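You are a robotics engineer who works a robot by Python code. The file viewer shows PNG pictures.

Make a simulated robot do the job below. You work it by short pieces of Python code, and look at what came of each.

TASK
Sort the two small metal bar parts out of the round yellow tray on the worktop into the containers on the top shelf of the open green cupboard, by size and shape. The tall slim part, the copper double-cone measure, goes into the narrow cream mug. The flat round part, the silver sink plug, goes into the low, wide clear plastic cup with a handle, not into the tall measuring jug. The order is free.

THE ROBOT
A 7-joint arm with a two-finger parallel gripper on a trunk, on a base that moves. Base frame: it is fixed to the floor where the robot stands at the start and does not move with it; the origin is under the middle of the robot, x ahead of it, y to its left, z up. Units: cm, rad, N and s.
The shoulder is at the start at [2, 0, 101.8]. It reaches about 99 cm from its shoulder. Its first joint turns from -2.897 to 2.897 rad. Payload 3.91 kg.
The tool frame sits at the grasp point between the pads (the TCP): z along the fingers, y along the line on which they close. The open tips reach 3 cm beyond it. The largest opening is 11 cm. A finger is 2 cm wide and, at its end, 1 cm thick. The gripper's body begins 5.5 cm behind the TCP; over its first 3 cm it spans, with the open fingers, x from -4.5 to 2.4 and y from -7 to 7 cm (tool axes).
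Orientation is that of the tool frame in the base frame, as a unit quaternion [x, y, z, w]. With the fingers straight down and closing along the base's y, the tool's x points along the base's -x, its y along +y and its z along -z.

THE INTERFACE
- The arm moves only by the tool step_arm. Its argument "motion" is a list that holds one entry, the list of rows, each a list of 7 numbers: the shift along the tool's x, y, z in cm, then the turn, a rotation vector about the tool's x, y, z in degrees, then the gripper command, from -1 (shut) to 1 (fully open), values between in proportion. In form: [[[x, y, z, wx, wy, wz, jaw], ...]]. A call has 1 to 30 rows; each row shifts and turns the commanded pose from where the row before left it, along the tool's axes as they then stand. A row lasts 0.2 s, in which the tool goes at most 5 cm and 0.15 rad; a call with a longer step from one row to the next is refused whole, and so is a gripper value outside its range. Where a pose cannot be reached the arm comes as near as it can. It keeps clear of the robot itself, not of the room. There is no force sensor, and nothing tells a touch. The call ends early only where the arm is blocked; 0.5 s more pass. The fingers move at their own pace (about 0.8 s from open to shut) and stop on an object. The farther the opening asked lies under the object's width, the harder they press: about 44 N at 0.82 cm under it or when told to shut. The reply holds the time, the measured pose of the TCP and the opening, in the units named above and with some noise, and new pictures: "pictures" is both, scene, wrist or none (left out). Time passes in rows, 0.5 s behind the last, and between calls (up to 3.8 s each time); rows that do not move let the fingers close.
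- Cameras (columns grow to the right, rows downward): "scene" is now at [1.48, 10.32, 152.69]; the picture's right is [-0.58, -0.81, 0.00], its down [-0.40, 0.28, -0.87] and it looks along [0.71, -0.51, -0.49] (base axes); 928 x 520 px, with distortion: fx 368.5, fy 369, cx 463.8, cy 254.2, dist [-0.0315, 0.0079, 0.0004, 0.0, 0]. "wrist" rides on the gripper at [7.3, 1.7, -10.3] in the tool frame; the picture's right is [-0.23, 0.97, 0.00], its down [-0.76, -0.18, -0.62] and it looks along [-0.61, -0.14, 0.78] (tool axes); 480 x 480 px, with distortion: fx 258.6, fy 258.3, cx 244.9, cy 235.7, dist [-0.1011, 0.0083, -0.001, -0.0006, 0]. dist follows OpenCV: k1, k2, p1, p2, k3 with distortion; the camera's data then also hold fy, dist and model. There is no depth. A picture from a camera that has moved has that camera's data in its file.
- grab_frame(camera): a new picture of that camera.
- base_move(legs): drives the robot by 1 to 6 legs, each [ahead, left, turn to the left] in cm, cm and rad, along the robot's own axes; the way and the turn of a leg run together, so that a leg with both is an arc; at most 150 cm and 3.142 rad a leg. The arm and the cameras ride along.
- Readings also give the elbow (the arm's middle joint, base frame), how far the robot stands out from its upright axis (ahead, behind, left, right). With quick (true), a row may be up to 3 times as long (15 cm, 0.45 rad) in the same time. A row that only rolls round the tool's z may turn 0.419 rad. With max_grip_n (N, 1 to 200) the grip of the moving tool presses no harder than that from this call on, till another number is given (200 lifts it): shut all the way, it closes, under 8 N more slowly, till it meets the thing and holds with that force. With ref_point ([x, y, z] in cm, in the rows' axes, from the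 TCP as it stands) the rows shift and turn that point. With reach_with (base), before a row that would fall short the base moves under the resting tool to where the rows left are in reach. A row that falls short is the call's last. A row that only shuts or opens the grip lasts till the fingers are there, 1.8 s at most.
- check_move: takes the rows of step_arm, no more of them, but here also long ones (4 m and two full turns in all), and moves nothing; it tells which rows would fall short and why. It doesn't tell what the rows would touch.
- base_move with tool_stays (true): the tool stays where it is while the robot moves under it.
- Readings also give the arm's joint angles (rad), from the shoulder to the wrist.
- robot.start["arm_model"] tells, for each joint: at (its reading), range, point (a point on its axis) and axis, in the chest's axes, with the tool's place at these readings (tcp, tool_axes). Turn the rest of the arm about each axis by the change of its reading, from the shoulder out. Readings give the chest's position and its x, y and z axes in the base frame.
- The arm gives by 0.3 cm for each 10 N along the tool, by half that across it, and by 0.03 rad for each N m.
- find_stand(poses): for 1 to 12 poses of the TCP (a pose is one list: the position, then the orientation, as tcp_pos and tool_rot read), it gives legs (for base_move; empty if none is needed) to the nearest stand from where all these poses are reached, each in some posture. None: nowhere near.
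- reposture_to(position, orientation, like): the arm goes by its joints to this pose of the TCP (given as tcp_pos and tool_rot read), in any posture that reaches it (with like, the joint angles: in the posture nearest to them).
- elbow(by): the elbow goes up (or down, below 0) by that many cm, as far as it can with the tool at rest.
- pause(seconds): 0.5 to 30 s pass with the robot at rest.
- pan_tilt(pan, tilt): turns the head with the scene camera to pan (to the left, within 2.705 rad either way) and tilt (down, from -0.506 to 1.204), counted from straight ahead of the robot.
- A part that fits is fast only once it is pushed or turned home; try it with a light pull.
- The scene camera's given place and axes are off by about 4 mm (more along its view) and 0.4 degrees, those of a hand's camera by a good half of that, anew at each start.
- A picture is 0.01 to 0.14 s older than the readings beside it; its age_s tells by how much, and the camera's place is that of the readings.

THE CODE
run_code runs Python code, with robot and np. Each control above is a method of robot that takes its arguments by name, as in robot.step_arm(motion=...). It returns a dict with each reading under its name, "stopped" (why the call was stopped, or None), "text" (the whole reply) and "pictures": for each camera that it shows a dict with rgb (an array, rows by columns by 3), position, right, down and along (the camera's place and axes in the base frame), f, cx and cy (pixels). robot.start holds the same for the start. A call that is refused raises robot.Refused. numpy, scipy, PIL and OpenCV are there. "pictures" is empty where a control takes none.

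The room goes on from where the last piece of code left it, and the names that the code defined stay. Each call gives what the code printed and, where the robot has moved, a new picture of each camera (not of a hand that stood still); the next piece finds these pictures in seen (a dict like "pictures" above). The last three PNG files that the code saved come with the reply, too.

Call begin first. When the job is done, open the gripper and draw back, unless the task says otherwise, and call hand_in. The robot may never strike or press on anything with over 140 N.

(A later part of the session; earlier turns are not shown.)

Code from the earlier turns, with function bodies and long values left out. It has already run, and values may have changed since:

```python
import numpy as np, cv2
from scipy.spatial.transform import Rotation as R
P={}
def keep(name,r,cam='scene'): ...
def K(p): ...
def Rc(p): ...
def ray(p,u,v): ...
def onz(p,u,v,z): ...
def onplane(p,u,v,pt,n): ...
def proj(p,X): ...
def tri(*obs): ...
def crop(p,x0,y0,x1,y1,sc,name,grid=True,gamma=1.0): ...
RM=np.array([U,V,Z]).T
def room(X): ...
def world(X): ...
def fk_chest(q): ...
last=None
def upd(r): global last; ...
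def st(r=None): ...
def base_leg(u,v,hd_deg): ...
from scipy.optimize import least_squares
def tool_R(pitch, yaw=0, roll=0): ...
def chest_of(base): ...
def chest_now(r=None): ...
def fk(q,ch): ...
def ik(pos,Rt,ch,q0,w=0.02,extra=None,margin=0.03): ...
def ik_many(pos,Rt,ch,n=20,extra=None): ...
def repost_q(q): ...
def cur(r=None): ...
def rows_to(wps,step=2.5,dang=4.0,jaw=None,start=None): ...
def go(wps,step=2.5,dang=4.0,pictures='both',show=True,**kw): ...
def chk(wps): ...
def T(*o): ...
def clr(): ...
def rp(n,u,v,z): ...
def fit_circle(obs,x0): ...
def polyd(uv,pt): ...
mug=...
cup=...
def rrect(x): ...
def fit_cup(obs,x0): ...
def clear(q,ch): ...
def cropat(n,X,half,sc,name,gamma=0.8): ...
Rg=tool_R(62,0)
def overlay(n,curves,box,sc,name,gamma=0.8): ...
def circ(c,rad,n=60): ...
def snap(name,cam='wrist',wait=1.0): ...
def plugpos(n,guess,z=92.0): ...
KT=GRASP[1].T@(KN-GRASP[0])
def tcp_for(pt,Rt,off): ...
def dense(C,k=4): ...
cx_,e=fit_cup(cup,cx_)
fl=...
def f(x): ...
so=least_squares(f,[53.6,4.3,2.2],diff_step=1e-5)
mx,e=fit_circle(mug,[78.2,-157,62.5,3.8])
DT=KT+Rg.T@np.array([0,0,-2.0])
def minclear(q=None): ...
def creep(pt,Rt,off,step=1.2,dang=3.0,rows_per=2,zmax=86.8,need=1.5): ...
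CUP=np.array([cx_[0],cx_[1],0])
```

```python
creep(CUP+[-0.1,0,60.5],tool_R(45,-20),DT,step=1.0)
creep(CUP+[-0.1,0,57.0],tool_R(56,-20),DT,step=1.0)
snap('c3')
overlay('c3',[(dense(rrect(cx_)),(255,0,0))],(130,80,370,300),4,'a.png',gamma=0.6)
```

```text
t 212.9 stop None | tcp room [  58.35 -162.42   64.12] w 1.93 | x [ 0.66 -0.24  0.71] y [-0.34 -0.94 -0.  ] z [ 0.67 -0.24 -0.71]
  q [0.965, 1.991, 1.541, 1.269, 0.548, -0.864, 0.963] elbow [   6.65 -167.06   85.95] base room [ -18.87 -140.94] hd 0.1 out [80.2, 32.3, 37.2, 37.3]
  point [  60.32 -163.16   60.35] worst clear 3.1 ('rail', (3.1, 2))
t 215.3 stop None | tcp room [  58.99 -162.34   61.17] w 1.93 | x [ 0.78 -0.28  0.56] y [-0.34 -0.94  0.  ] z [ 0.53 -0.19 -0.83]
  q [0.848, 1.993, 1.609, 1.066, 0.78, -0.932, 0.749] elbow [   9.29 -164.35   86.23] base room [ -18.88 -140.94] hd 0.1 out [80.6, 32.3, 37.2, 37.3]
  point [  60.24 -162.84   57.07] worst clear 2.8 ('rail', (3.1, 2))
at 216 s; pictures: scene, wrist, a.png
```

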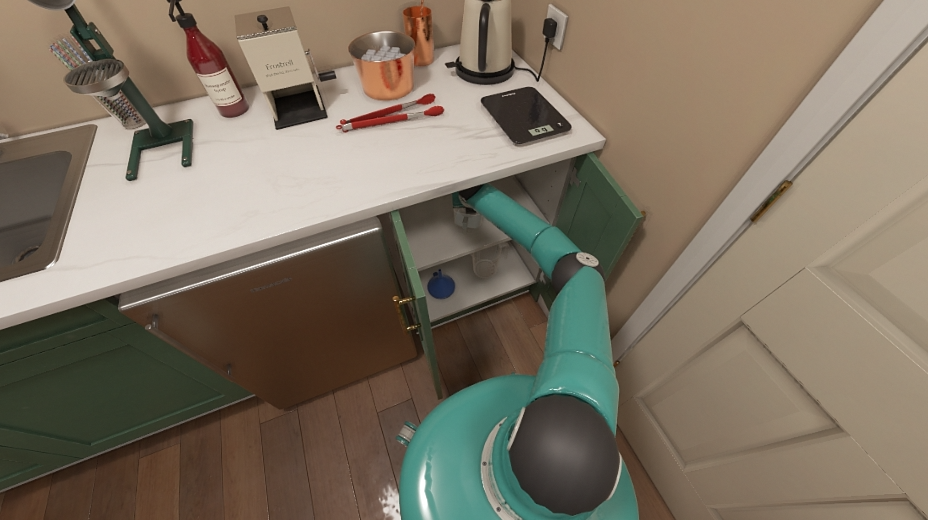

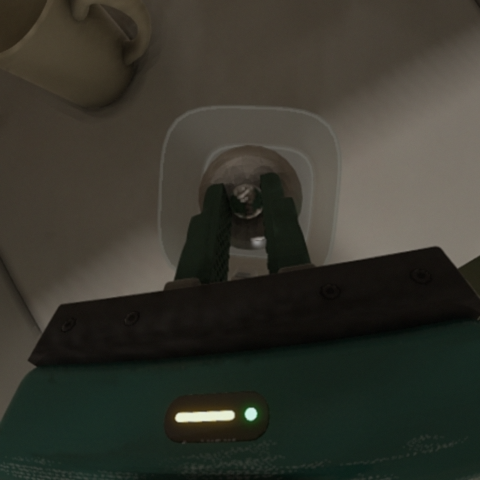

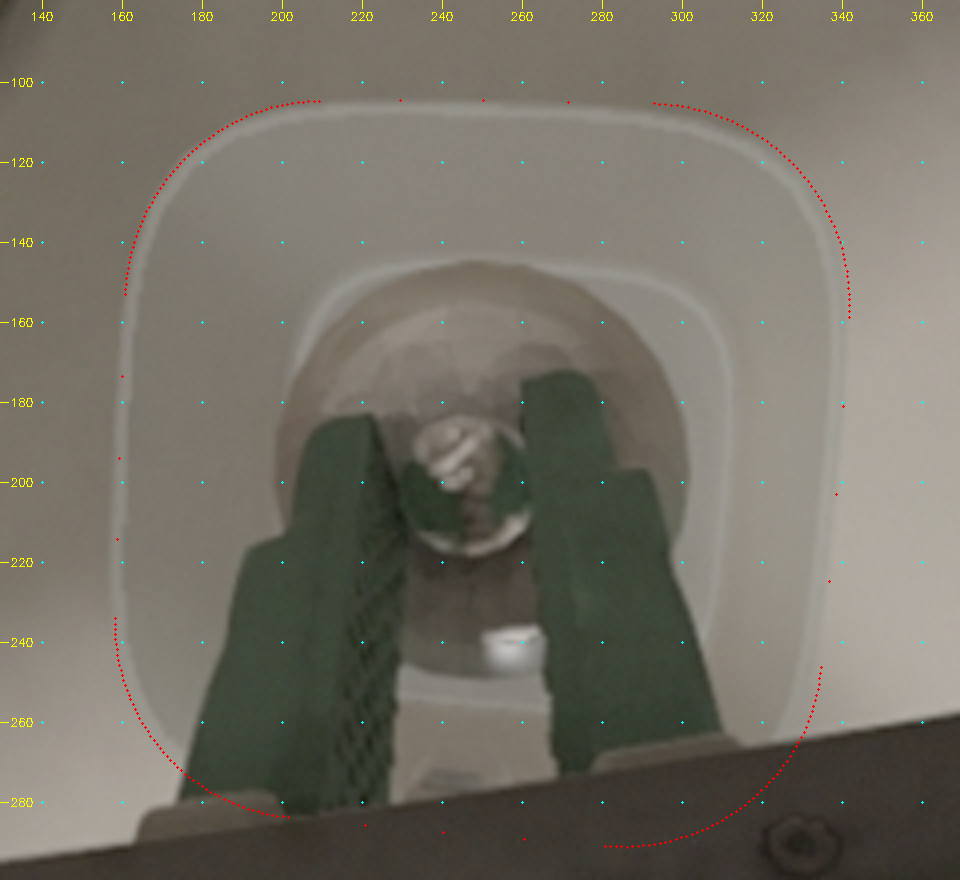

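```python
creep(CUP+[0,0,54.6],tool_R(62,-20),DT,step=0.8)
snap('c4',wait=0.5)
creep(CUP+[0,0,53.6],tool_R(62,-20),DT,step=0.35,zmax=88)
snap('c5');st()
overlay('c4',[(dense(rrect(cx_)),(255,0,0))],(110,60,390,300),4,'a.png',gamma=0.6)
overlay('c5',[(dense(rrect(cx_)),(255,0,0))],(110,60,390,300),4,'b.png',gamma=0.6)
```

```text
t 218.6 stop None | tcp room [  59.49 -162.6    58.83] w 1.93 | x [ 0.83 -0.31  0.47] y [-0.35 -0.94  0.  ] z [ 0.44 -0.16 -0.88]
  q [0.749, 2.019, 1.702, 0.885, 0.862, -0.965, 0.611] elbow [  11.26 -161.76   85.94] base room [ -18.87 -140.94] hd 0.1 out [80.9, 32.3, 37.2, 37.3]
  point [  60.33 -162.95   54.61] worst clear 3.2 ('rail', (3.9, 2))
t 220.4 stop None | tcp room [  59.44 -162.73   57.92] w 1.93 | x [ 0.84 -0.3   0.46] y [-0.34 -0.94 -0.  ] z [ 0.44 -0.15 -0.89]
  q [0.737, 1.981, 1.609, 0.852, 0.953, -0.918, 0.616] elbow [  11.77 -161.68   86.98] base room [ -18.87 -140.94] hd 0.1 out [81.1, 32.3, 37.2, 37.3]
  point [  60.25 -163.06   53.7 ] worst clear 4.1 ('rail', (4.2, 2))
t 221.4 stop None | tcp room [  59.46 -162.72   57.97] w 1.93 | x [ 0.83 -0.3   0.46] y [-0.34 -0.94 -0.  ] z [ 0.44 -0.16 -0.89]
  q [0.737, 1.981, 1.609, 0.852, 0.953, -0.918, 0.616] elbow [  11.77 -161.68   86.98] base room [ -18.87 -140.94] hd 0.1 out [81.1, 32.3, 37.2, 37.3]
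at 221 s; pictures: scene, wrist, a.png, b.png
```

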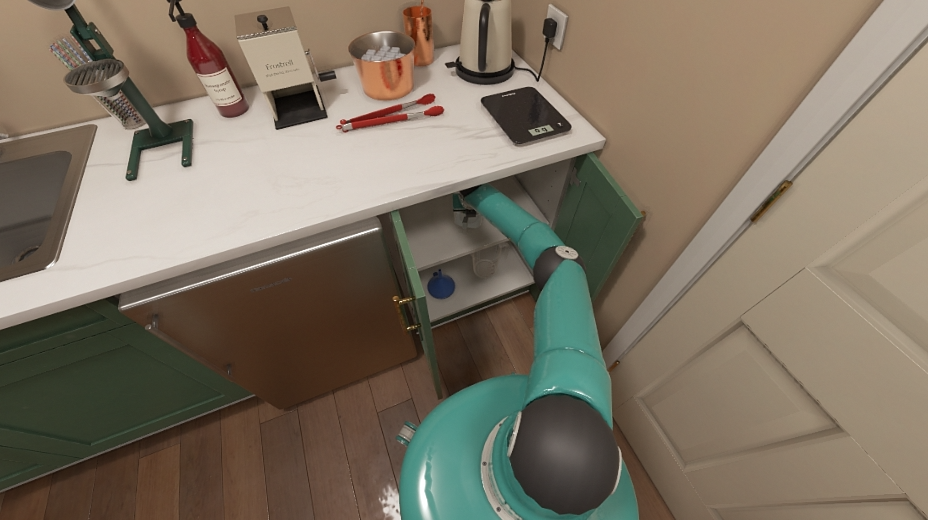

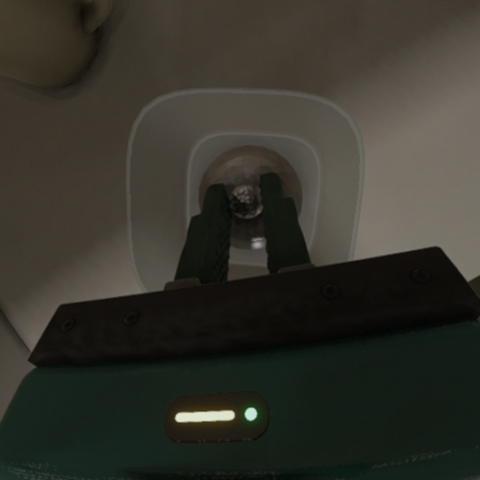

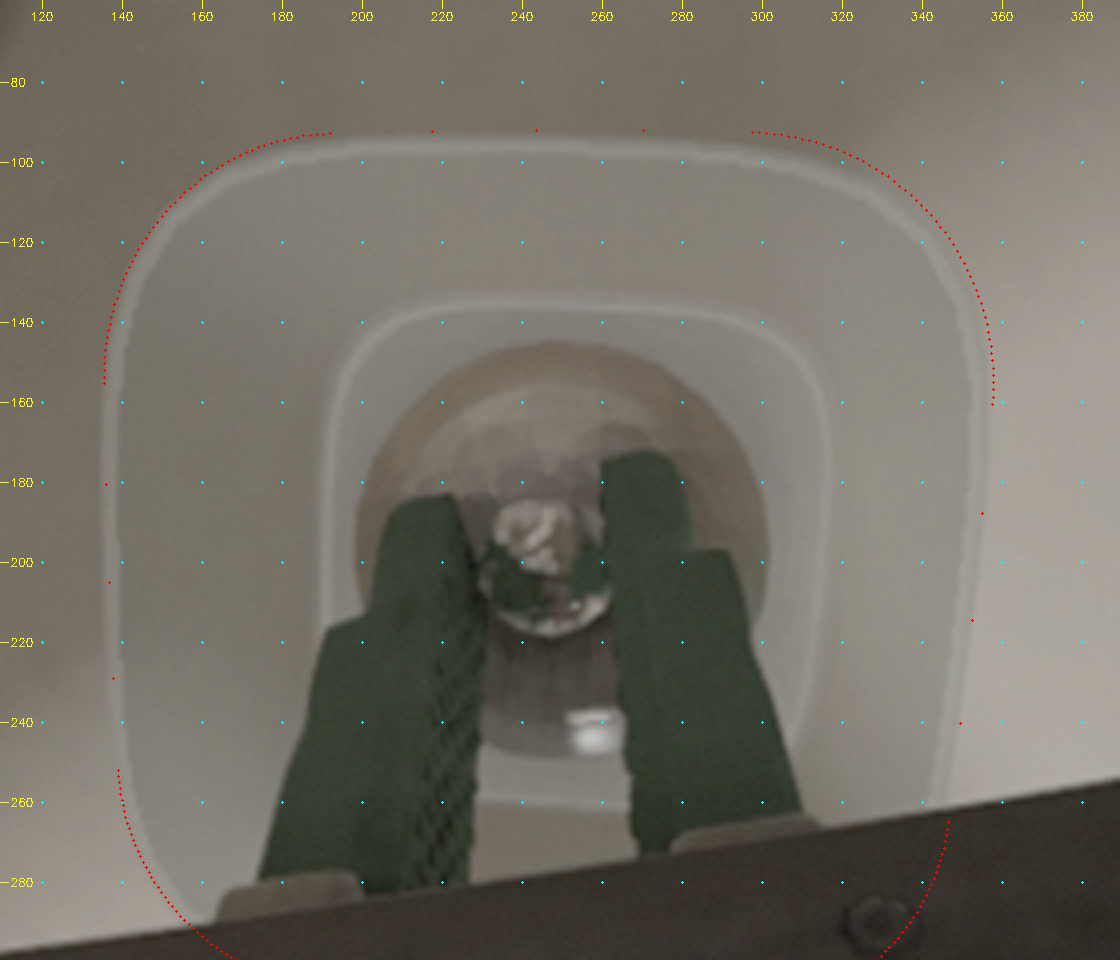

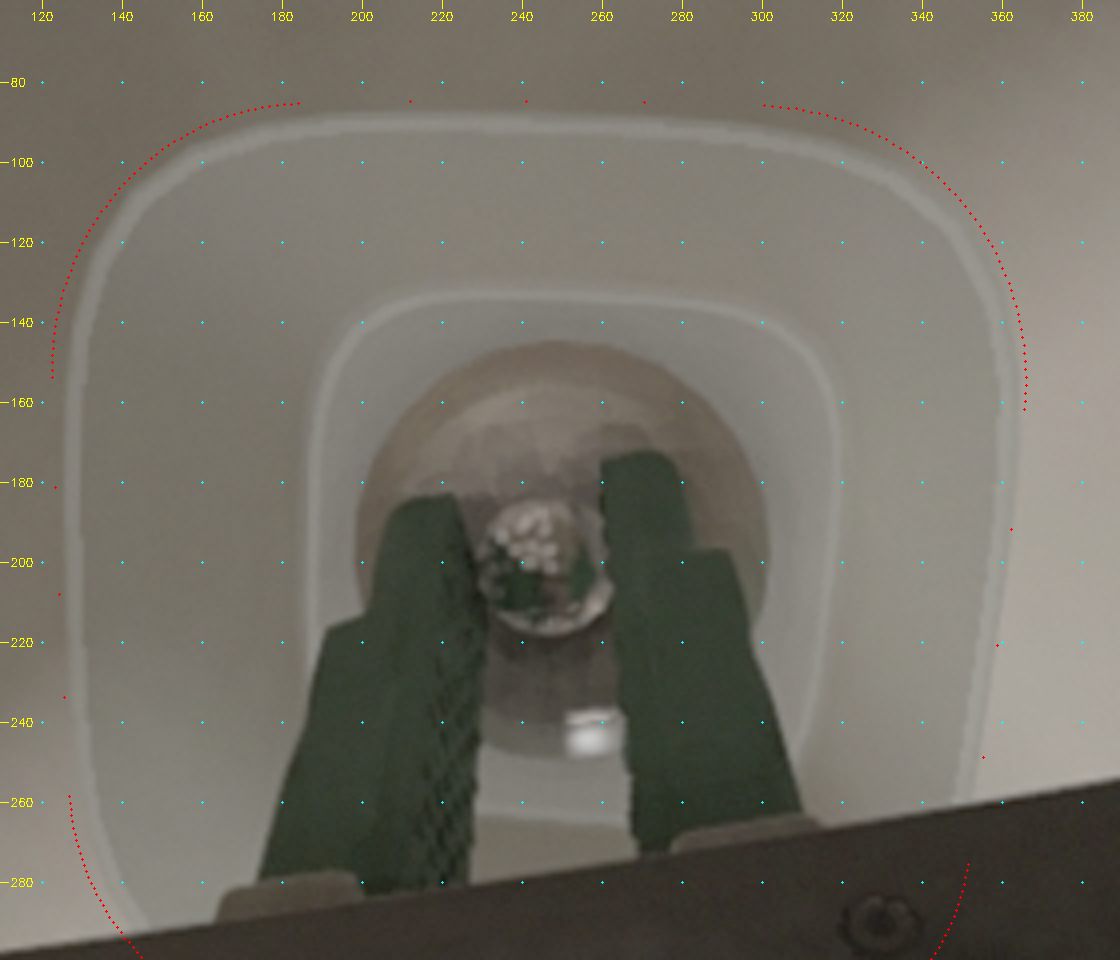

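```python
fl2={'c5':[(187.5,200),(188.5,165),(197,144),(215,134.5),(245,133),(280,135),(302,141),(315,155),(319,175),(317,210),(311,245),(245,264.5)],
'c4':[(191,200),(193,165),(201,146),(218,137),(245,135.7),(280,137.5),(300,143),(313,157),(316,178),(314,210),(308,243),(245,261)],
'c3':[(205,165),(215,150),(230,145.5),(280,147.5),(300,154),(310,166),(311.5,185),(309,215),(245,255)]}
print(fit_cup(fl2,[60.3,-163,53,4.5,4.5,2.4,-0.59]))
print(fit_cup({**fl2,**fl},[60.3,-163,53,4.5,4.5,2.4,-0.59]))
p0,R0=cur();print('disc',p0+R0@DT)
```

```text
(array([  60.36, -163.  ,   53.93,    4.19,    4.15,    2.29,   -0.61]), np.float64(0.7110779477527797))
(array([  60.37, -162.93,   53.19,    4.36,    4.34,    2.36,   -0.61]), np.float64(0.7973204663322763))
disc [  60.28 -163.05   53.75]
at 221 s; pictures: none, as the robot has not moved
```

```python
go([(cur()[0]+[0,0,-0.15],None)],pictures='none')
JAW=-0.42
r=upd(robot.step_arm(motion=[[[0,0,0,0,0,0,JAW]]*2]));st()
snap('c6',wait=0.5)
creep(CUP+[0,0,55.5],tool_R(60,-20),DT,step=0.9)
creep(CUP+[-0.1,0,57.0],tool_R(56,-20),DT,step=1.0)
snap('c7',wait=0.5)
overlay('c6',[(dense(rrect(cx_)),(255,0,0))],(110,60,390,300),4,'a.png',gamma=0.6)
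overlay('c7',[(dense(rrect(cx_)),(255,0,0))],(110,60,390,300),4,'b.png',gamma=0.6)
```

```text
t 221.9 stop None | tcp room [  59.47 -162.7    57.68] w 1.93 | x [ 0.83 -0.3   0.46] y [-0.34 -0.94 -0.  ] z [ 0.44 -0.16 -0.89]
  q [0.735, 1.965, 1.574, 0.846, 0.983, -0.901, 0.627] elbow [  12.16 -161.67   87.15] base room [ -18.87 -140.94] hd 0.1 out [81.1, 32.3, 37.2, 37.3]
t 222.7 stop None | tcp room [  59.46 -162.7    57.68] w 3.23 | x [ 0.83 -0.3   0.46] y [-0.34 -0.94 -0.  ] z [ 0.44 -0.16 -0.89]
  q [0.735, 1.965, 1.574, 0.846, 0.981, -0.901, 0.625] elbow [  12.16 -161.67   87.15] base room [ -18.87 -140.94] hd 0.1 out [81.2, 32.3, 37.2, 37.3]
t 225.5 stop None | tcp room [  59.45 -162.62   59.63] w 3.23 | x [ 0.81 -0.3   0.5 ] y [-0.34 -0.94  0.  ] z [ 0.47 -0.17 -0.87]
  q [0.78, 2.012, 1.677, 0.948, 0.833, -0.958, 0.654] elbow [  10.42 -162.41   85.89] base room [ -18.87 -140.94] hd 0.1 out [81.1, 32.3, 37.2, 37.3]
  point [  60.43 -163.03   55.45] worst clear 3.4 ('rail', (3.4, 2))
t 226.3 stop None | tcp room [  58.73 -162.45   61.18] w 3.23 | x [ 0.78 -0.29  0.56] y [-0.34 -0.94 -0.  ] z [ 0.53 -0.19 -0.83]
  q [0.853, 1.979, 1.585, 1.075, 0.796, -0.925, 0.773] elbow [   9.22 -164.43   86.56] base room [ -18.87 -140.94] hd 0.1 out [80.7, 32.3, 37.2, 37.3]
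  point [  59.99 -162.94   57.08] worst clear 2.9 ('rail', (2.9, 2))
at 227 s; pictures: scene, wrist, a.png, b.png
```

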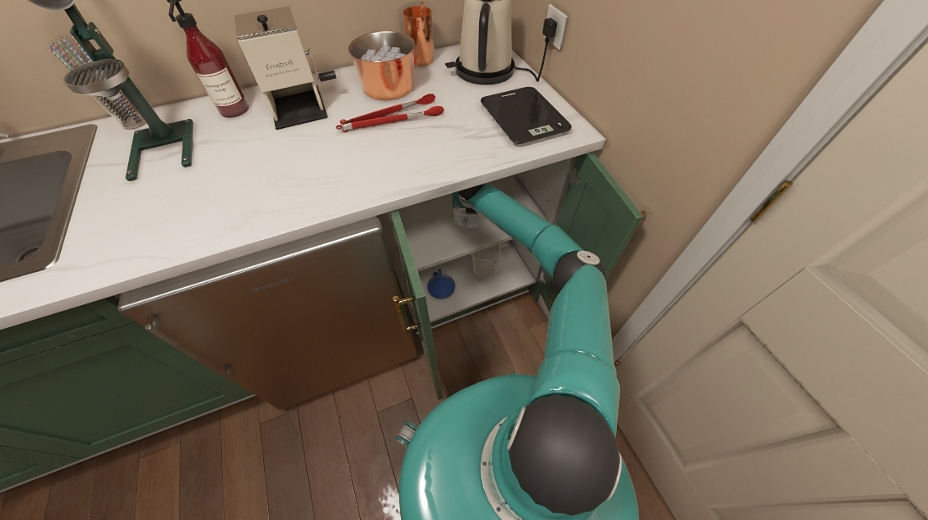

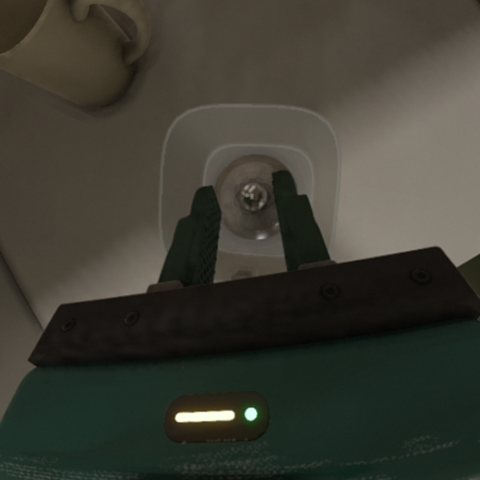

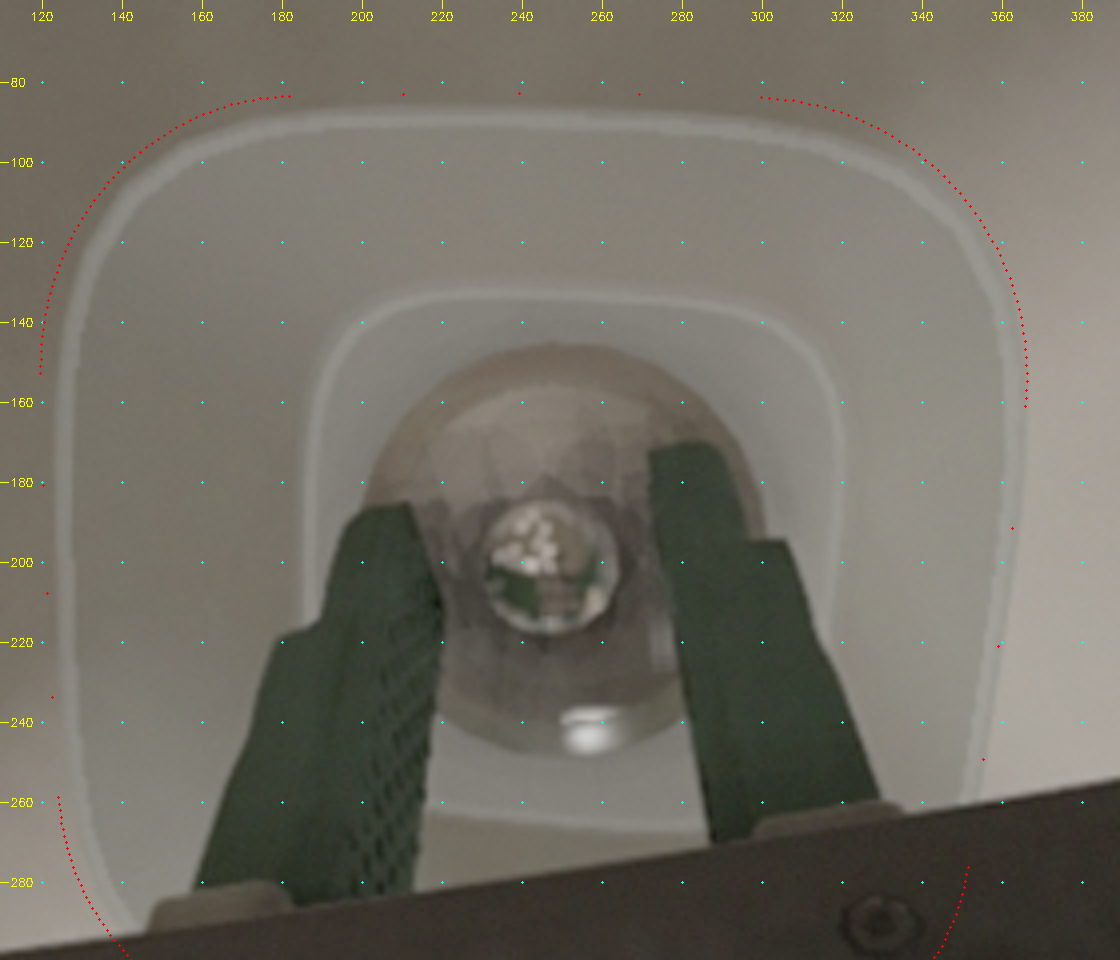

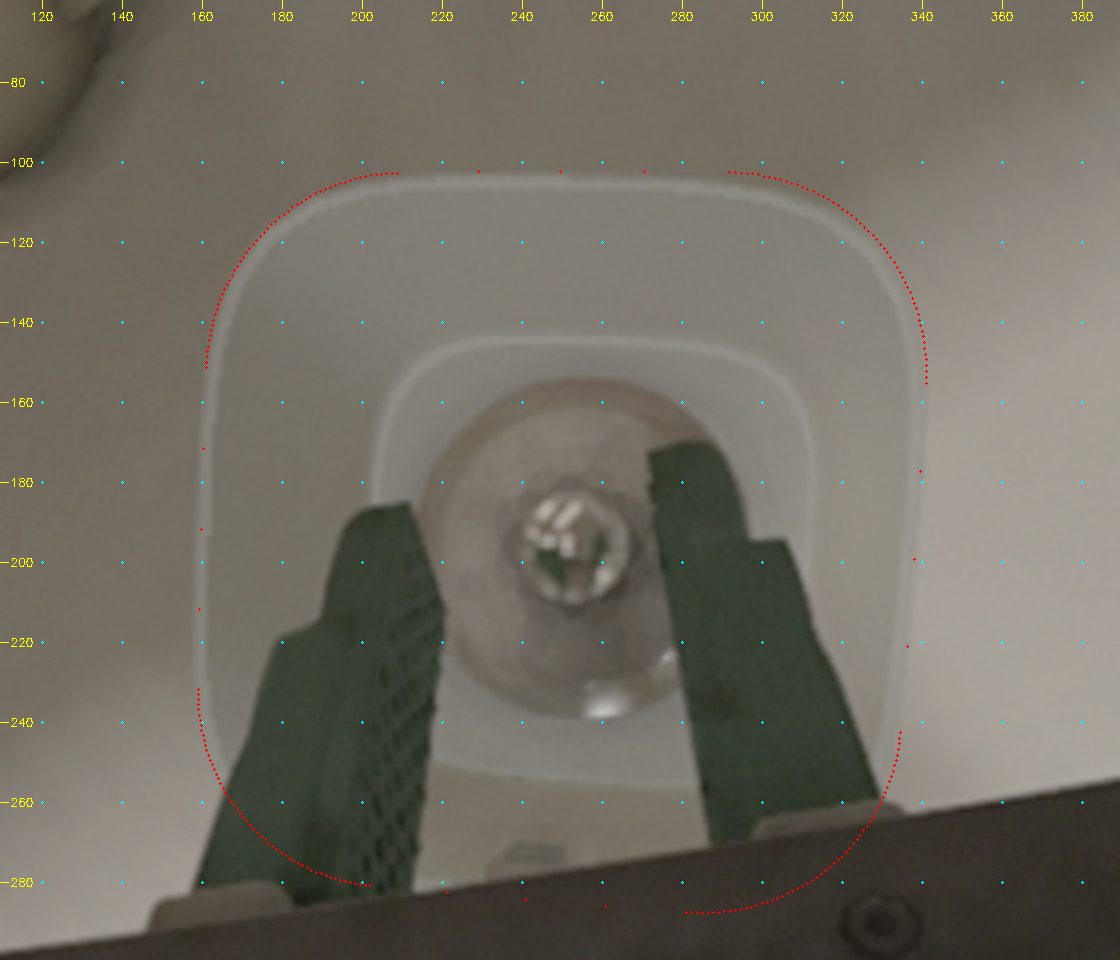

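```python
creep(CUP+[-0.1,0,60.5],tool_R(45,-20),DT,step=1.2)
creep(CUP+[-0.1,0,63.4],tool_R(33,-20),DT,step=1.2)
O=np.zeros(3)
creep([62,-158,69],tool_R(18,-12),O,step=1.5)
snap('m1')
overlay('m1',[(circ(mx[:3],mx[3]),(0,255,0))],(130,60,370,280),4,'a.png',gamma=0.6)
```

```text
t 229.6 stop None | tcp room [  58.42 -162.33   64.19] w 3.23 | x [ 0.66 -0.24  0.71] y [-0.34 -0.94 -0.  ] z [ 0.66 -0.24 -0.71]
  q [0.956, 2.023, 1.585, 1.258, 0.527, -0.887, 0.934] elbow [   6.15 -166.66   85.23] base room [ -18.87 -140.94] hd 0.1 out [80.6, 32.3, 37.2, 37.3]
  point [  60.38 -163.07   60.42] worst clear 2.9 ('rail', (3.2, 2))
t 231.8 stop None | tcp room [  57.55 -161.97   66.53] w 3.23 | x [ 0.52 -0.18  0.84] y [-0.34 -0.94  0.01] z [ 0.78 -0.29 -0.55]
  q [1.035, 1.957, 1.426, 1.405, 0.25, -0.819, 1.265] elbow [   4.63 -169.16   86.86] base room [ -18.87 -140.94] hd 0.1 out [80.0, 32.3, 37.2, 37.3]
  point [  60.19 -163.01   63.27] worst clear 3.5 ('rail', (4.5, 4))
t 235.1 stop None | tcp room [  62.24 -157.85   69.27] w 3.23 | x [ 0.3  -0.06  0.95] y [-0.21 -0.98  0.  ] z [ 0.93 -0.2  -0.31]
  q [0.958, 1.998, 1.445, 1.319, -0.161, -0.625, 1.51] elbow [   5.99 -166.83   85.36] base room [ -18.87 -140.94] hd 0.1 out [84.4, 32.3, 37.2, 37.3]
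  point [  62.24 -157.85   69.27] worst clear 3.7 ('rail', (3.7, 4))
at 236 s; pictures: scene, wrist, a.png
```

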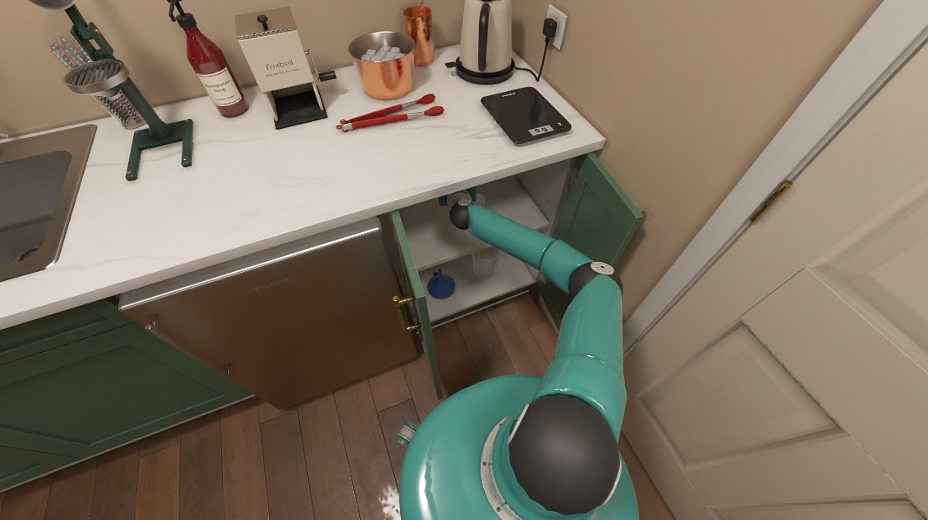

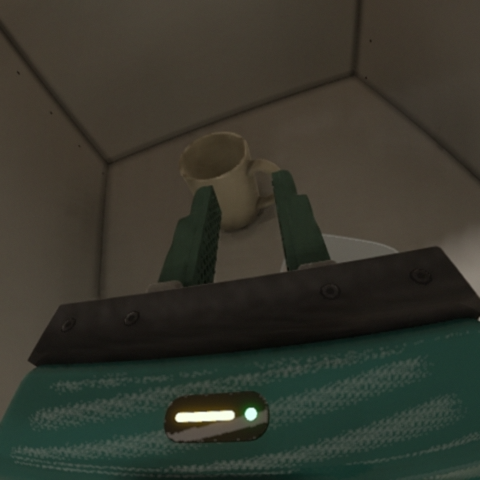

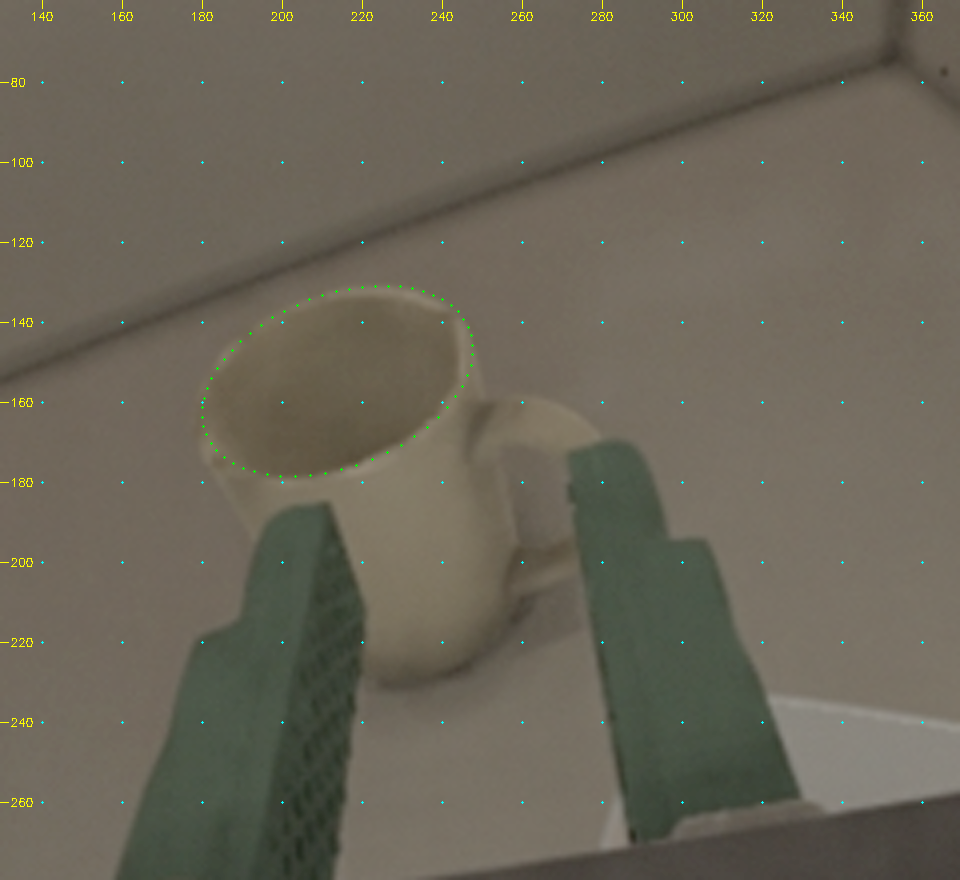

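```python
JAW=0.2
r=upd(robot.step_arm(motion=[[[0,0,0,0,0,0,JAW]]]))
creep([64,-156,68.5],tool_R(15,-12),O,step=1.5)
r=upd(robot.elbow(by=-3));
l=base_leg(-10,-141,0);l[2]=0
r=upd(robot.base_move(legs=[l]));st();print(minclear())
creep([76,-156.5,67.5],tool_R(24,-12),O,step=1.2)
snap('m2');snap('s18','scene',0)
overlay('m2',[(circ(mx[:3],mx[3]),(0,255,0))],(130,130,370,350),4,'a.png',gamma=0.5)
crop(P['s18'],350,170,650,470,3,'b.png')
```

```text
t 237.8 stop None | tcp room [  63.82 -156.11   68.5 ] w 6.6 | x [ 0.26 -0.05  0.97] y [-0.21 -0.98  0.  ] z [ 0.94 -0.2  -0.26]
  q [0.874, 1.97, 1.391, 1.236, -0.278, -0.632, 1.698] elbow [   8.57 -165.06   86.45] base room [ -18.88 -140.95] hd 0.1 out [86.5, 32.3, 37.2, 37.3]
  point [  63.82 -156.11   68.5 ] worst clear 5.0 ('rail', (5.0, 4))
t 241.1 stop None | tcp room [  72.67 -156.31   68.42] w 6.6 | x [ 0.26 -0.05  0.97] y [-0.21 -0.98  0.  ] z [ 0.94 -0.2  -0.26]
  q [0.887, 2.047, 1.492, 1.237, -0.284, -0.609, 1.574] elbow [  16.28 -164.75   84.07] base room [  -9.57 -141.05] hd -0.2 out [86.4, 32.2, 37.2, 37.3]
('rail', (5.7, 2))
t 243.7 stop None | tcp room [  75.93 -156.65   67.45] w 6.6 | x [ 0.4  -0.09  0.91] y [-0.21 -0.98 -0.  ] z [ 0.89 -0.19 -0.41]
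  q [0.764, 1.967, 1.503, 1.059, 0.08, -0.55, 1.358] elbow [  19.91 -162.46   86.81] base room [  -9.59 -141.04] hd -0.2 out [89.7, 32.2, 37.2, 37.3]
  point [  75.93 -156.65   67.45] worst clear 2.2 ('rail', (2.2, 2))
at 245 s; pictures: scene, wrist, a.png, b.png
```

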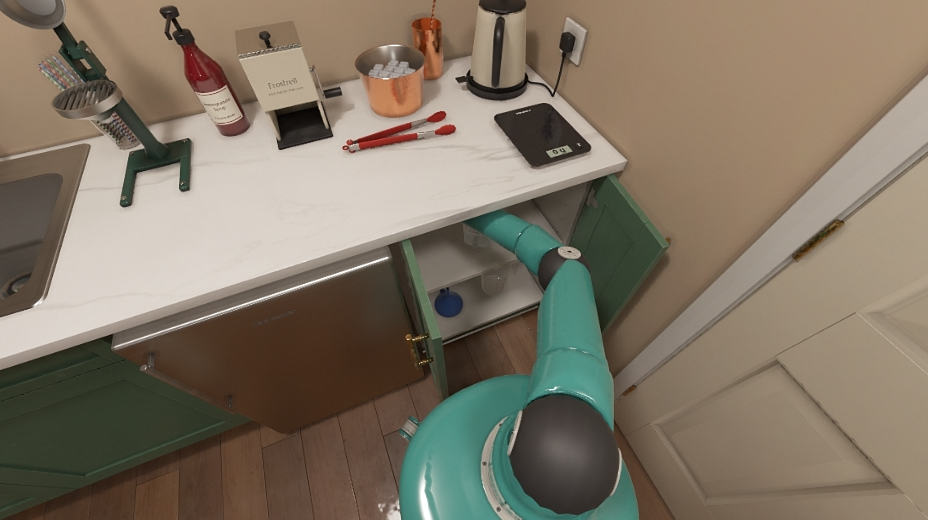

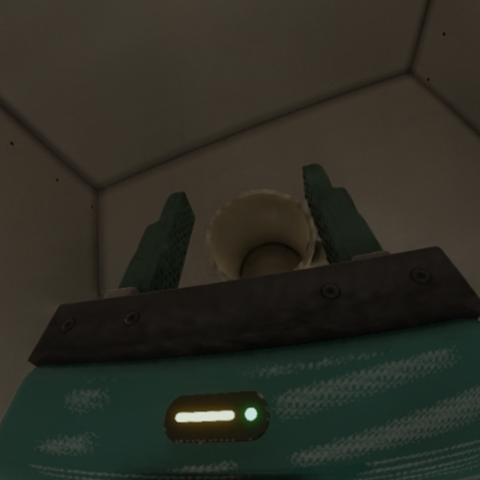

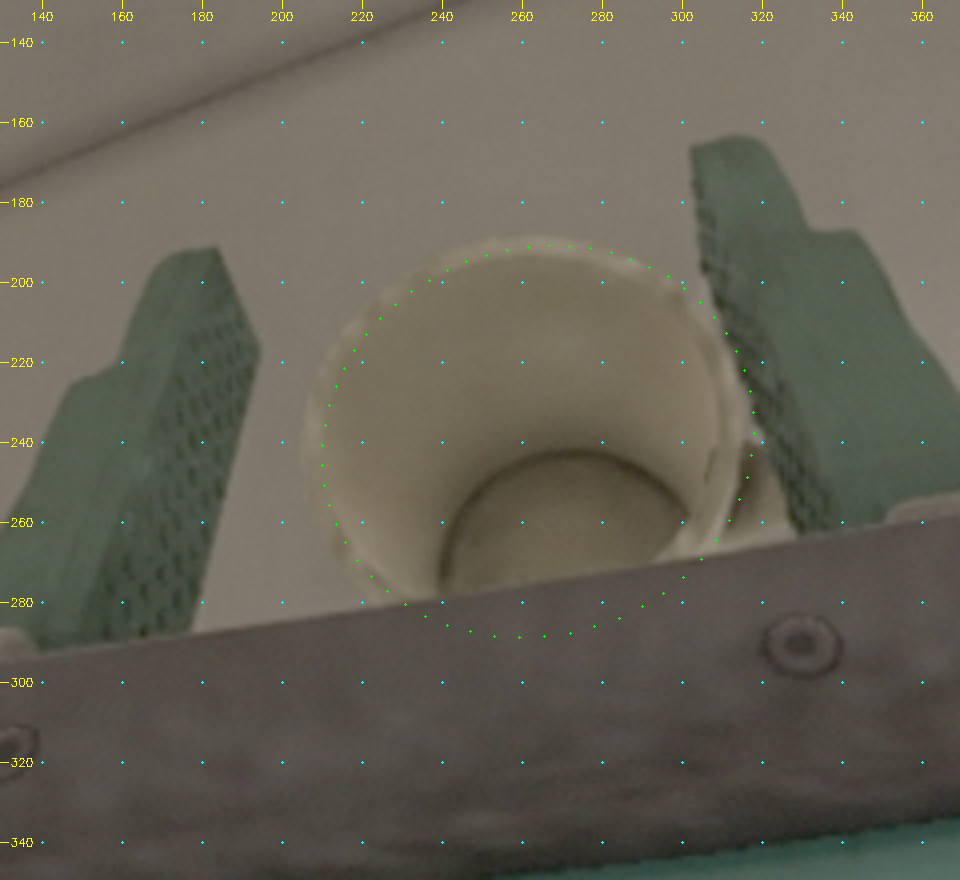

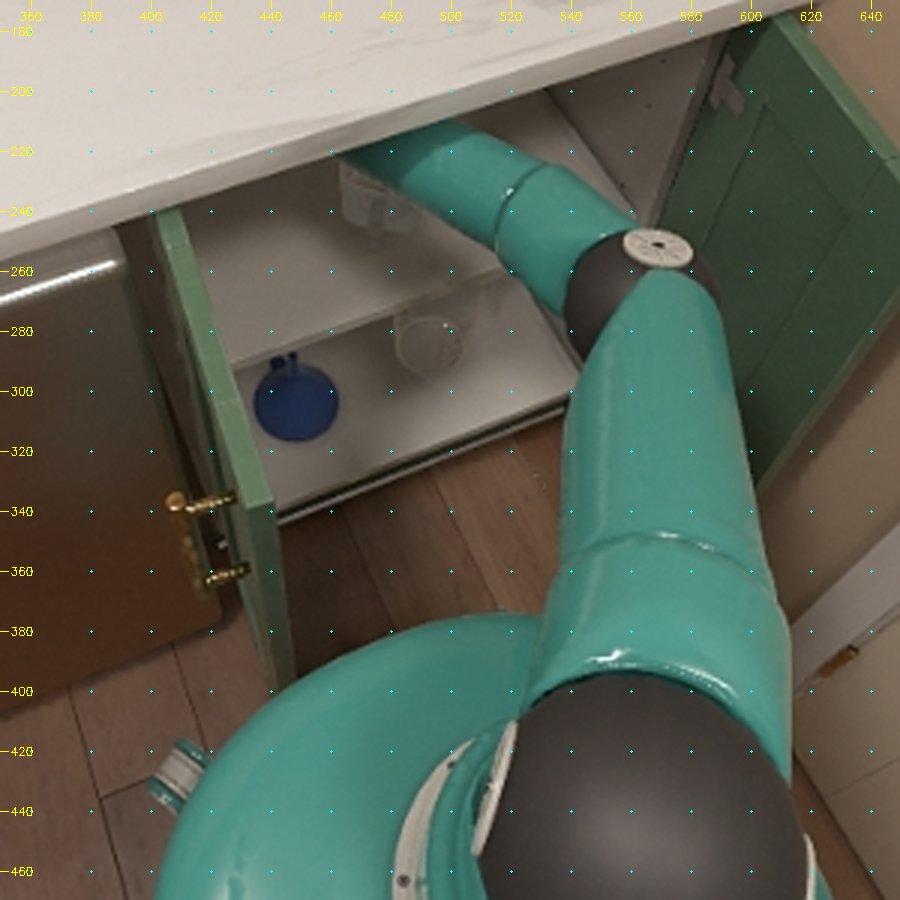

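```python
mug['m2']=[(208,240),(212,222),(225,205),(245,194),(265,191),(285,195),(300,203),(311,222),(313,240),(308,260),(213,262),(222,275)]
mug['m1']=[(181,163),(186,149),(200,138),(220,132),(235,134),(245,141),(246,155),(237,167),(220,176),(203,179),(188,176)]
mx,e=fit_circle(mug,mx);print('mug',mx,e)
m2,e=fit_circle({k:mug[k] for k in('m2',)},mx);print('m2 only',m2,e)
flp=[(239.5,275),(243,260),(252,249),(265,243),(278,242.5),(292,248),(301,257)]
def f(x):
    uv=proj(P['m2'],circ([mx[0],mx[1]+x[2],x[0]],x[1],200)@RM.T);return [polyd(uv,pt) for pt in flp]
so=least_squares(f,[53.6,3.2,0.01],diff_step=1e-4);print('floor z,r,dv',so.x,np.sqrt(np.mean(so.fun**2)))
creep([72,-156.3,68.5],tool_R(12,-12),O,step=1.2)
r=upd(robot.base_move(legs=[[-35,0,0]]));st()
snap('m3')
r=upd(robot.base_move(legs=[base_leg(-80,-136,0)]));st()
crop(P['m3'],150,80,400,280,4,'a.png',gamma=0.6)
```

```text
mug [  77.95 -157.05   62.48    3.74] 0.8314912291099027
m2 only [ 136.51 -157.75  -46.16   29.36] 0.6062195985517924
floor z,r,dv [54.48  3.19  0.13] 0.15645323133917516
t 247.1 stop None | tcp room [  72.09 -156.39   68.31] w 6.6 | x [ 0.21 -0.04  0.98] y [-0.21 -0.98  0.  ] z [ 0.96 -0.2  -0.21]
  q [0.904, 2.066, 1.477, 1.255, -0.412, -0.625, 1.67] elbow [  15.91 -164.95   83.58] base room [  -9.58 -141.04] hd -0.2 out [85.8, 32.2, 37.2, 37.3]
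  point [  72.09 -156.39   68.31] worst clear 5.1 ('rail', (6.8, 2))
t 252.7 stop None | tcp room [  36.16 -156.91   68.46] w 6.6 | x [ 0.2  -0.04  0.98] y [-0.22 -0.97  0.  ] z [ 0.95 -0.22 -0.21]
  q [0.904, 2.066, 1.477, 1.255, -0.412, -0.625, 1.669] elbow [ -20.08 -164.89   83.04] base room [ -45.5 -140.8] hd -0.7 out [85.8, 32.1, 37.3, 37.2]
t 259.2 stop None | tcp room [   1.88 -151.74   68.31] w 6.6 | x [ 0.2  -0.04  0.98] y [-0.21 -0.98  0.  ] z [ 0.96 -0.21 -0.21]
  q [0.904, 2.066, 1.478, 1.255, -0.412, -0.625, 1.669] elbow [ -54.7  -159.95   83.42] base room [ -79.79 -136.3 ] hd -0.3 out [85.8, 32.1, 37.2, 37.3]
at 259 s; pictures: scene, wrist, a.png
```

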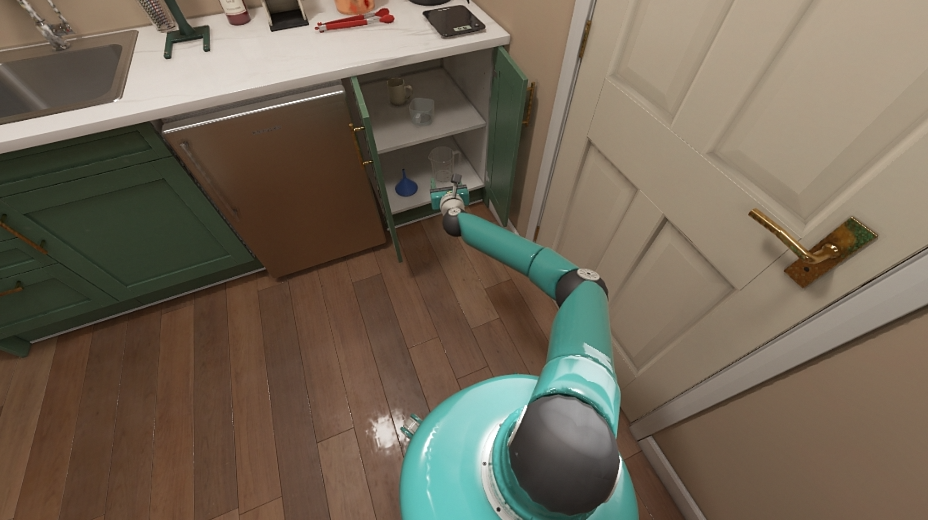

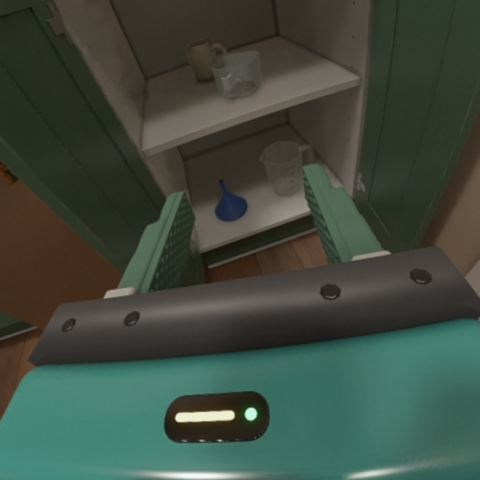

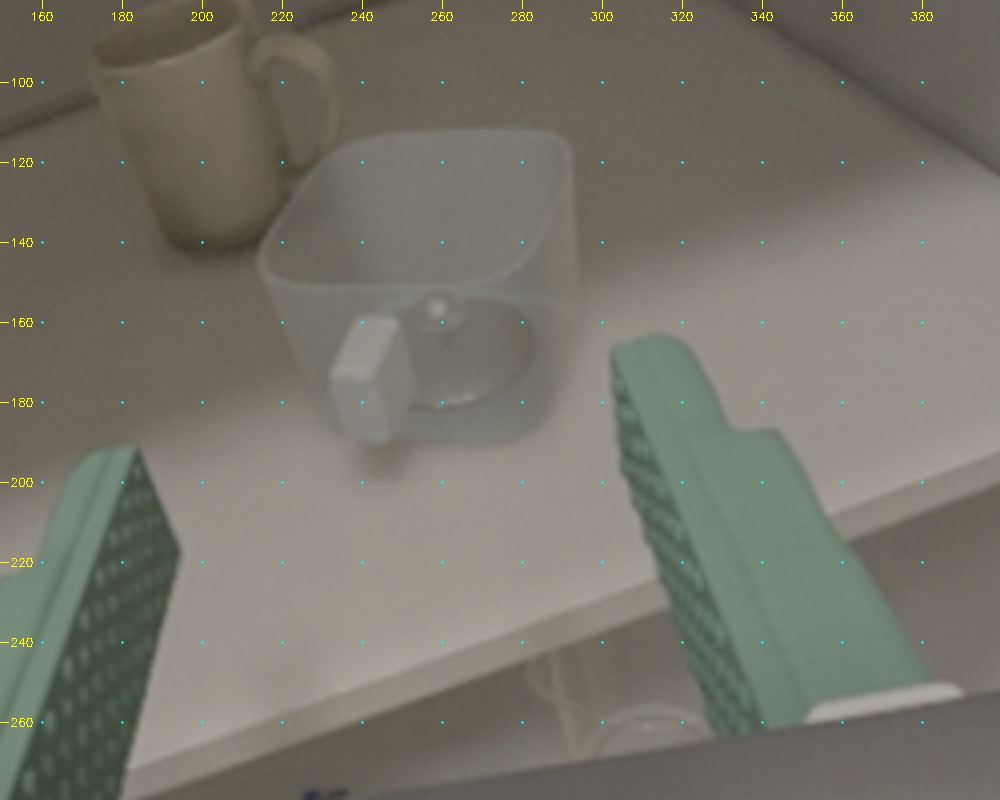

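```python
r=upd(robot.base_move(legs=[base_leg(-80,-70,0)]));st()
c,Rch=chest_now()
JAW=1.0
wps=[(c*[1,1,0]+Rch@[68,-14,90],Rch@tool_R(20,-30)),(c*[1,1,0]+Rch@[56,-18,112],Rch@tool_R(25,-50))]
chk(wps);go(wps,step=2.5,dang=4,pictures='none')
r=upd(robot.pan_tilt(pan=-0.3,tilt=0.75))
r=upd(robot.base_move(legs=[base_leg(-35,22,0)]));st()
```

```text
t 267.9 stop None | tcp room [  0.95 -82.81  68.39] w 6.6 | x [ 0.2  -0.04  0.98] y [-0.19 -0.98  0.  ] z [ 0.96 -0.19 -0.21]
  q [0.904, 2.066, 1.477, 1.257, -0.412, -0.625, 1.669] elbow [-54.92 -92.98  83.55] base room [-81.36 -69.5 ] hd 1.2 out [85.8, 34.1, 37.2, 37.2]
every row is in reach
t 272.8 stop None | tcp room [-24.66 -86.18 111.87] w 10.95 | x [ 0.28 -0.31  0.91] y [-0.75 -0.66  0.  ] z [ 0.6  -0.68 -0.42]
  q [1.269, 1.19, 1.859, 2.082, 0.906, -1.751, 1.599] elbow [ -64.56 -101.51  116.72] base room [-81.35 -69.5 ] hd 1.2 out [63.1, 34.1, 37.2, 40.6]
t 286.0 stop None | tcp room [ 22.77   1.41 111.87] w 10.95 | x [ 0.26 -0.33  0.91] y [-0.79 -0.61  0.  ] z [ 0.56 -0.71 -0.42]
  q [1.267, 1.19, 1.857, 2.08, 0.904, -1.752, 1.602] elbow [-18.03 -11.26 117.06] base room [-32.38  21.92] hd -2.6 out [63.2, 33.1, 37.4, 40.5]
at 286 s; pictures: scene, wrist
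```

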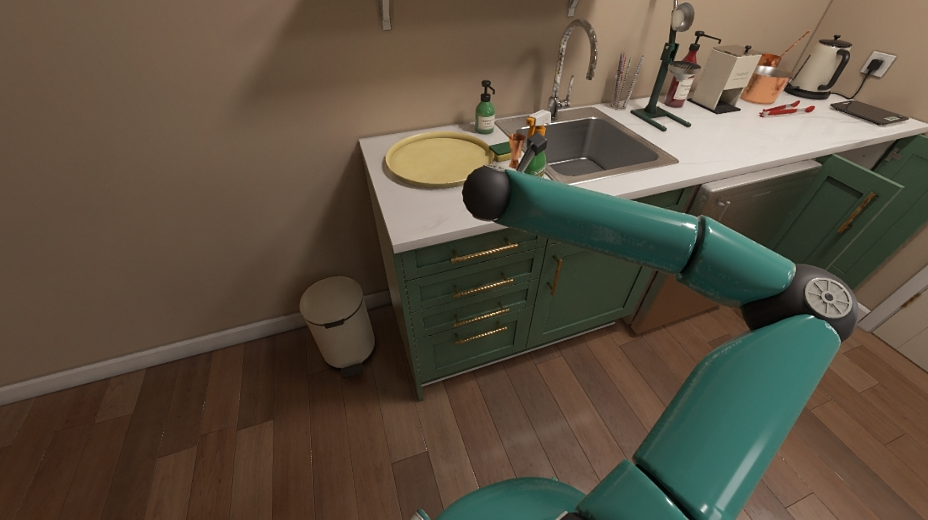

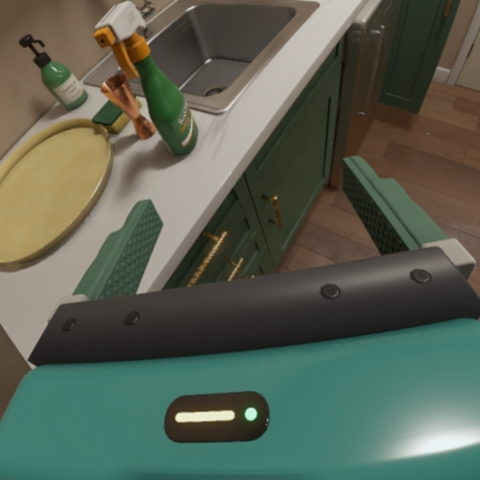

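```python
snap('j0',wait=0.5)
r=upd(robot.base_move(legs=[base_leg(-3,31,-2.6)]));st()
snap('j1');snap('s19','scene',0)
go([([57,2,108],tool_R(18,-65))],pictures='none');snap('j2');st()
```

```text
t 291.3 stop None | tcp room [ 51.8   11.56 111.96] w 10.95 | x [ 0.26 -0.33  0.91] y [-0.78 -0.62  0.  ] z [ 0.56 -0.71 -0.42]
  q [1.265, 1.19, 1.855, 2.08, 0.904, -1.752, 1.602] elbow [ 11.29  -1.4  116.94] base room [-3.66 31.34] hd -1.9 out [63.2, 32.1, 37.2, 40.5]
t 293.8 stop None | tcp room [ 57.05   1.97 108.11] w 10.95 | x [ 0.13 -0.28  0.95] y [-0.9  -0.43 -0.  ] z [ 0.41 -0.86 -0.31]
  q [1.187, 1.21, 1.613, 1.847, 0.684, -1.728, 1.689] elbow [ 14.03  -0.68 115.29] base room [-3.65 31.35] hd -1.9 out [69.0, 32.1, 37.3, 40.0]
t 294.8 stop None | tcp room [ 57.04   1.98 108.14] w 10.95 | x [ 0.13 -0.28  0.95] y [-0.9  -0.43 -0.  ] z [ 0.41 -0.86 -0.31]
  q [1.187, 1.208, 1.613, 1.848, 0.684, -1.728, 1.689] elbow [ 13.95  -0.7  115.6 ] base room [-3.64 31.34] hd -1.9 out [69.0, 32.1, 37.3, 40.0]
at 295 s; pictures: scene, wrist
```

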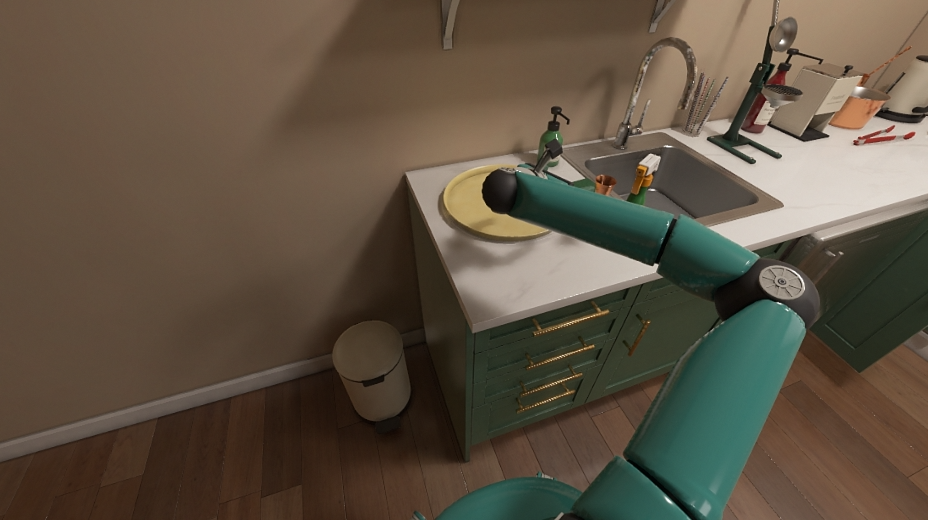

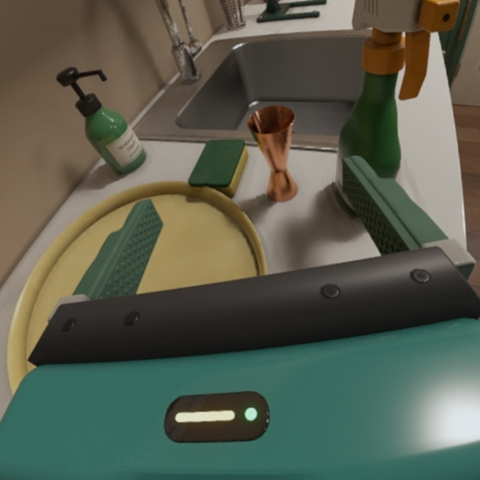

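```python
go([([64,-2,104],tool_R(14,-80))],pictures='none');snap('j3');st()
J=np.array([61,-14,97.])
cropat('j1',J,60,7,'a.png');cropat('j2',J,65,7,'b.png');cropat('j3',J,80,6,'c.png')
```

```text
t 296.0 stop None | tcp room [ 64.01  -2.14 104.07] w 10.95 | x [ 0.05 -0.24  0.97] y [-0.99 -0.17  0.  ] z [ 0.17 -0.95 -0.25]
  q [0.909, 1.278, 1.41, 1.422, 0.599, -1.803, 1.74] elbow [ 23.27   3.83 112.12] base room [-3.65 31.34] hd -1.9 out [75.8, 32.1, 37.3, 37.2]
t 297.0 stop None | tcp room [ 64.03  -2.12 104.05] w 10.95 | x [ 0.05 -0.24  0.97] y [-0.98 -0.17  0.  ] z [ 0.17 -0.96 -0.24]
  q [0.911, 1.278, 1.412, 1.426, 0.599, -1.801, 1.74] elbow [ 22.76   3.8  112.14] base room [-3.64 31.34] hd -1.9 out [75.8, 32.1, 37.3, 37.2]
at 297 s; pictures: scene, wrist, a.png, b.png, c.png
```

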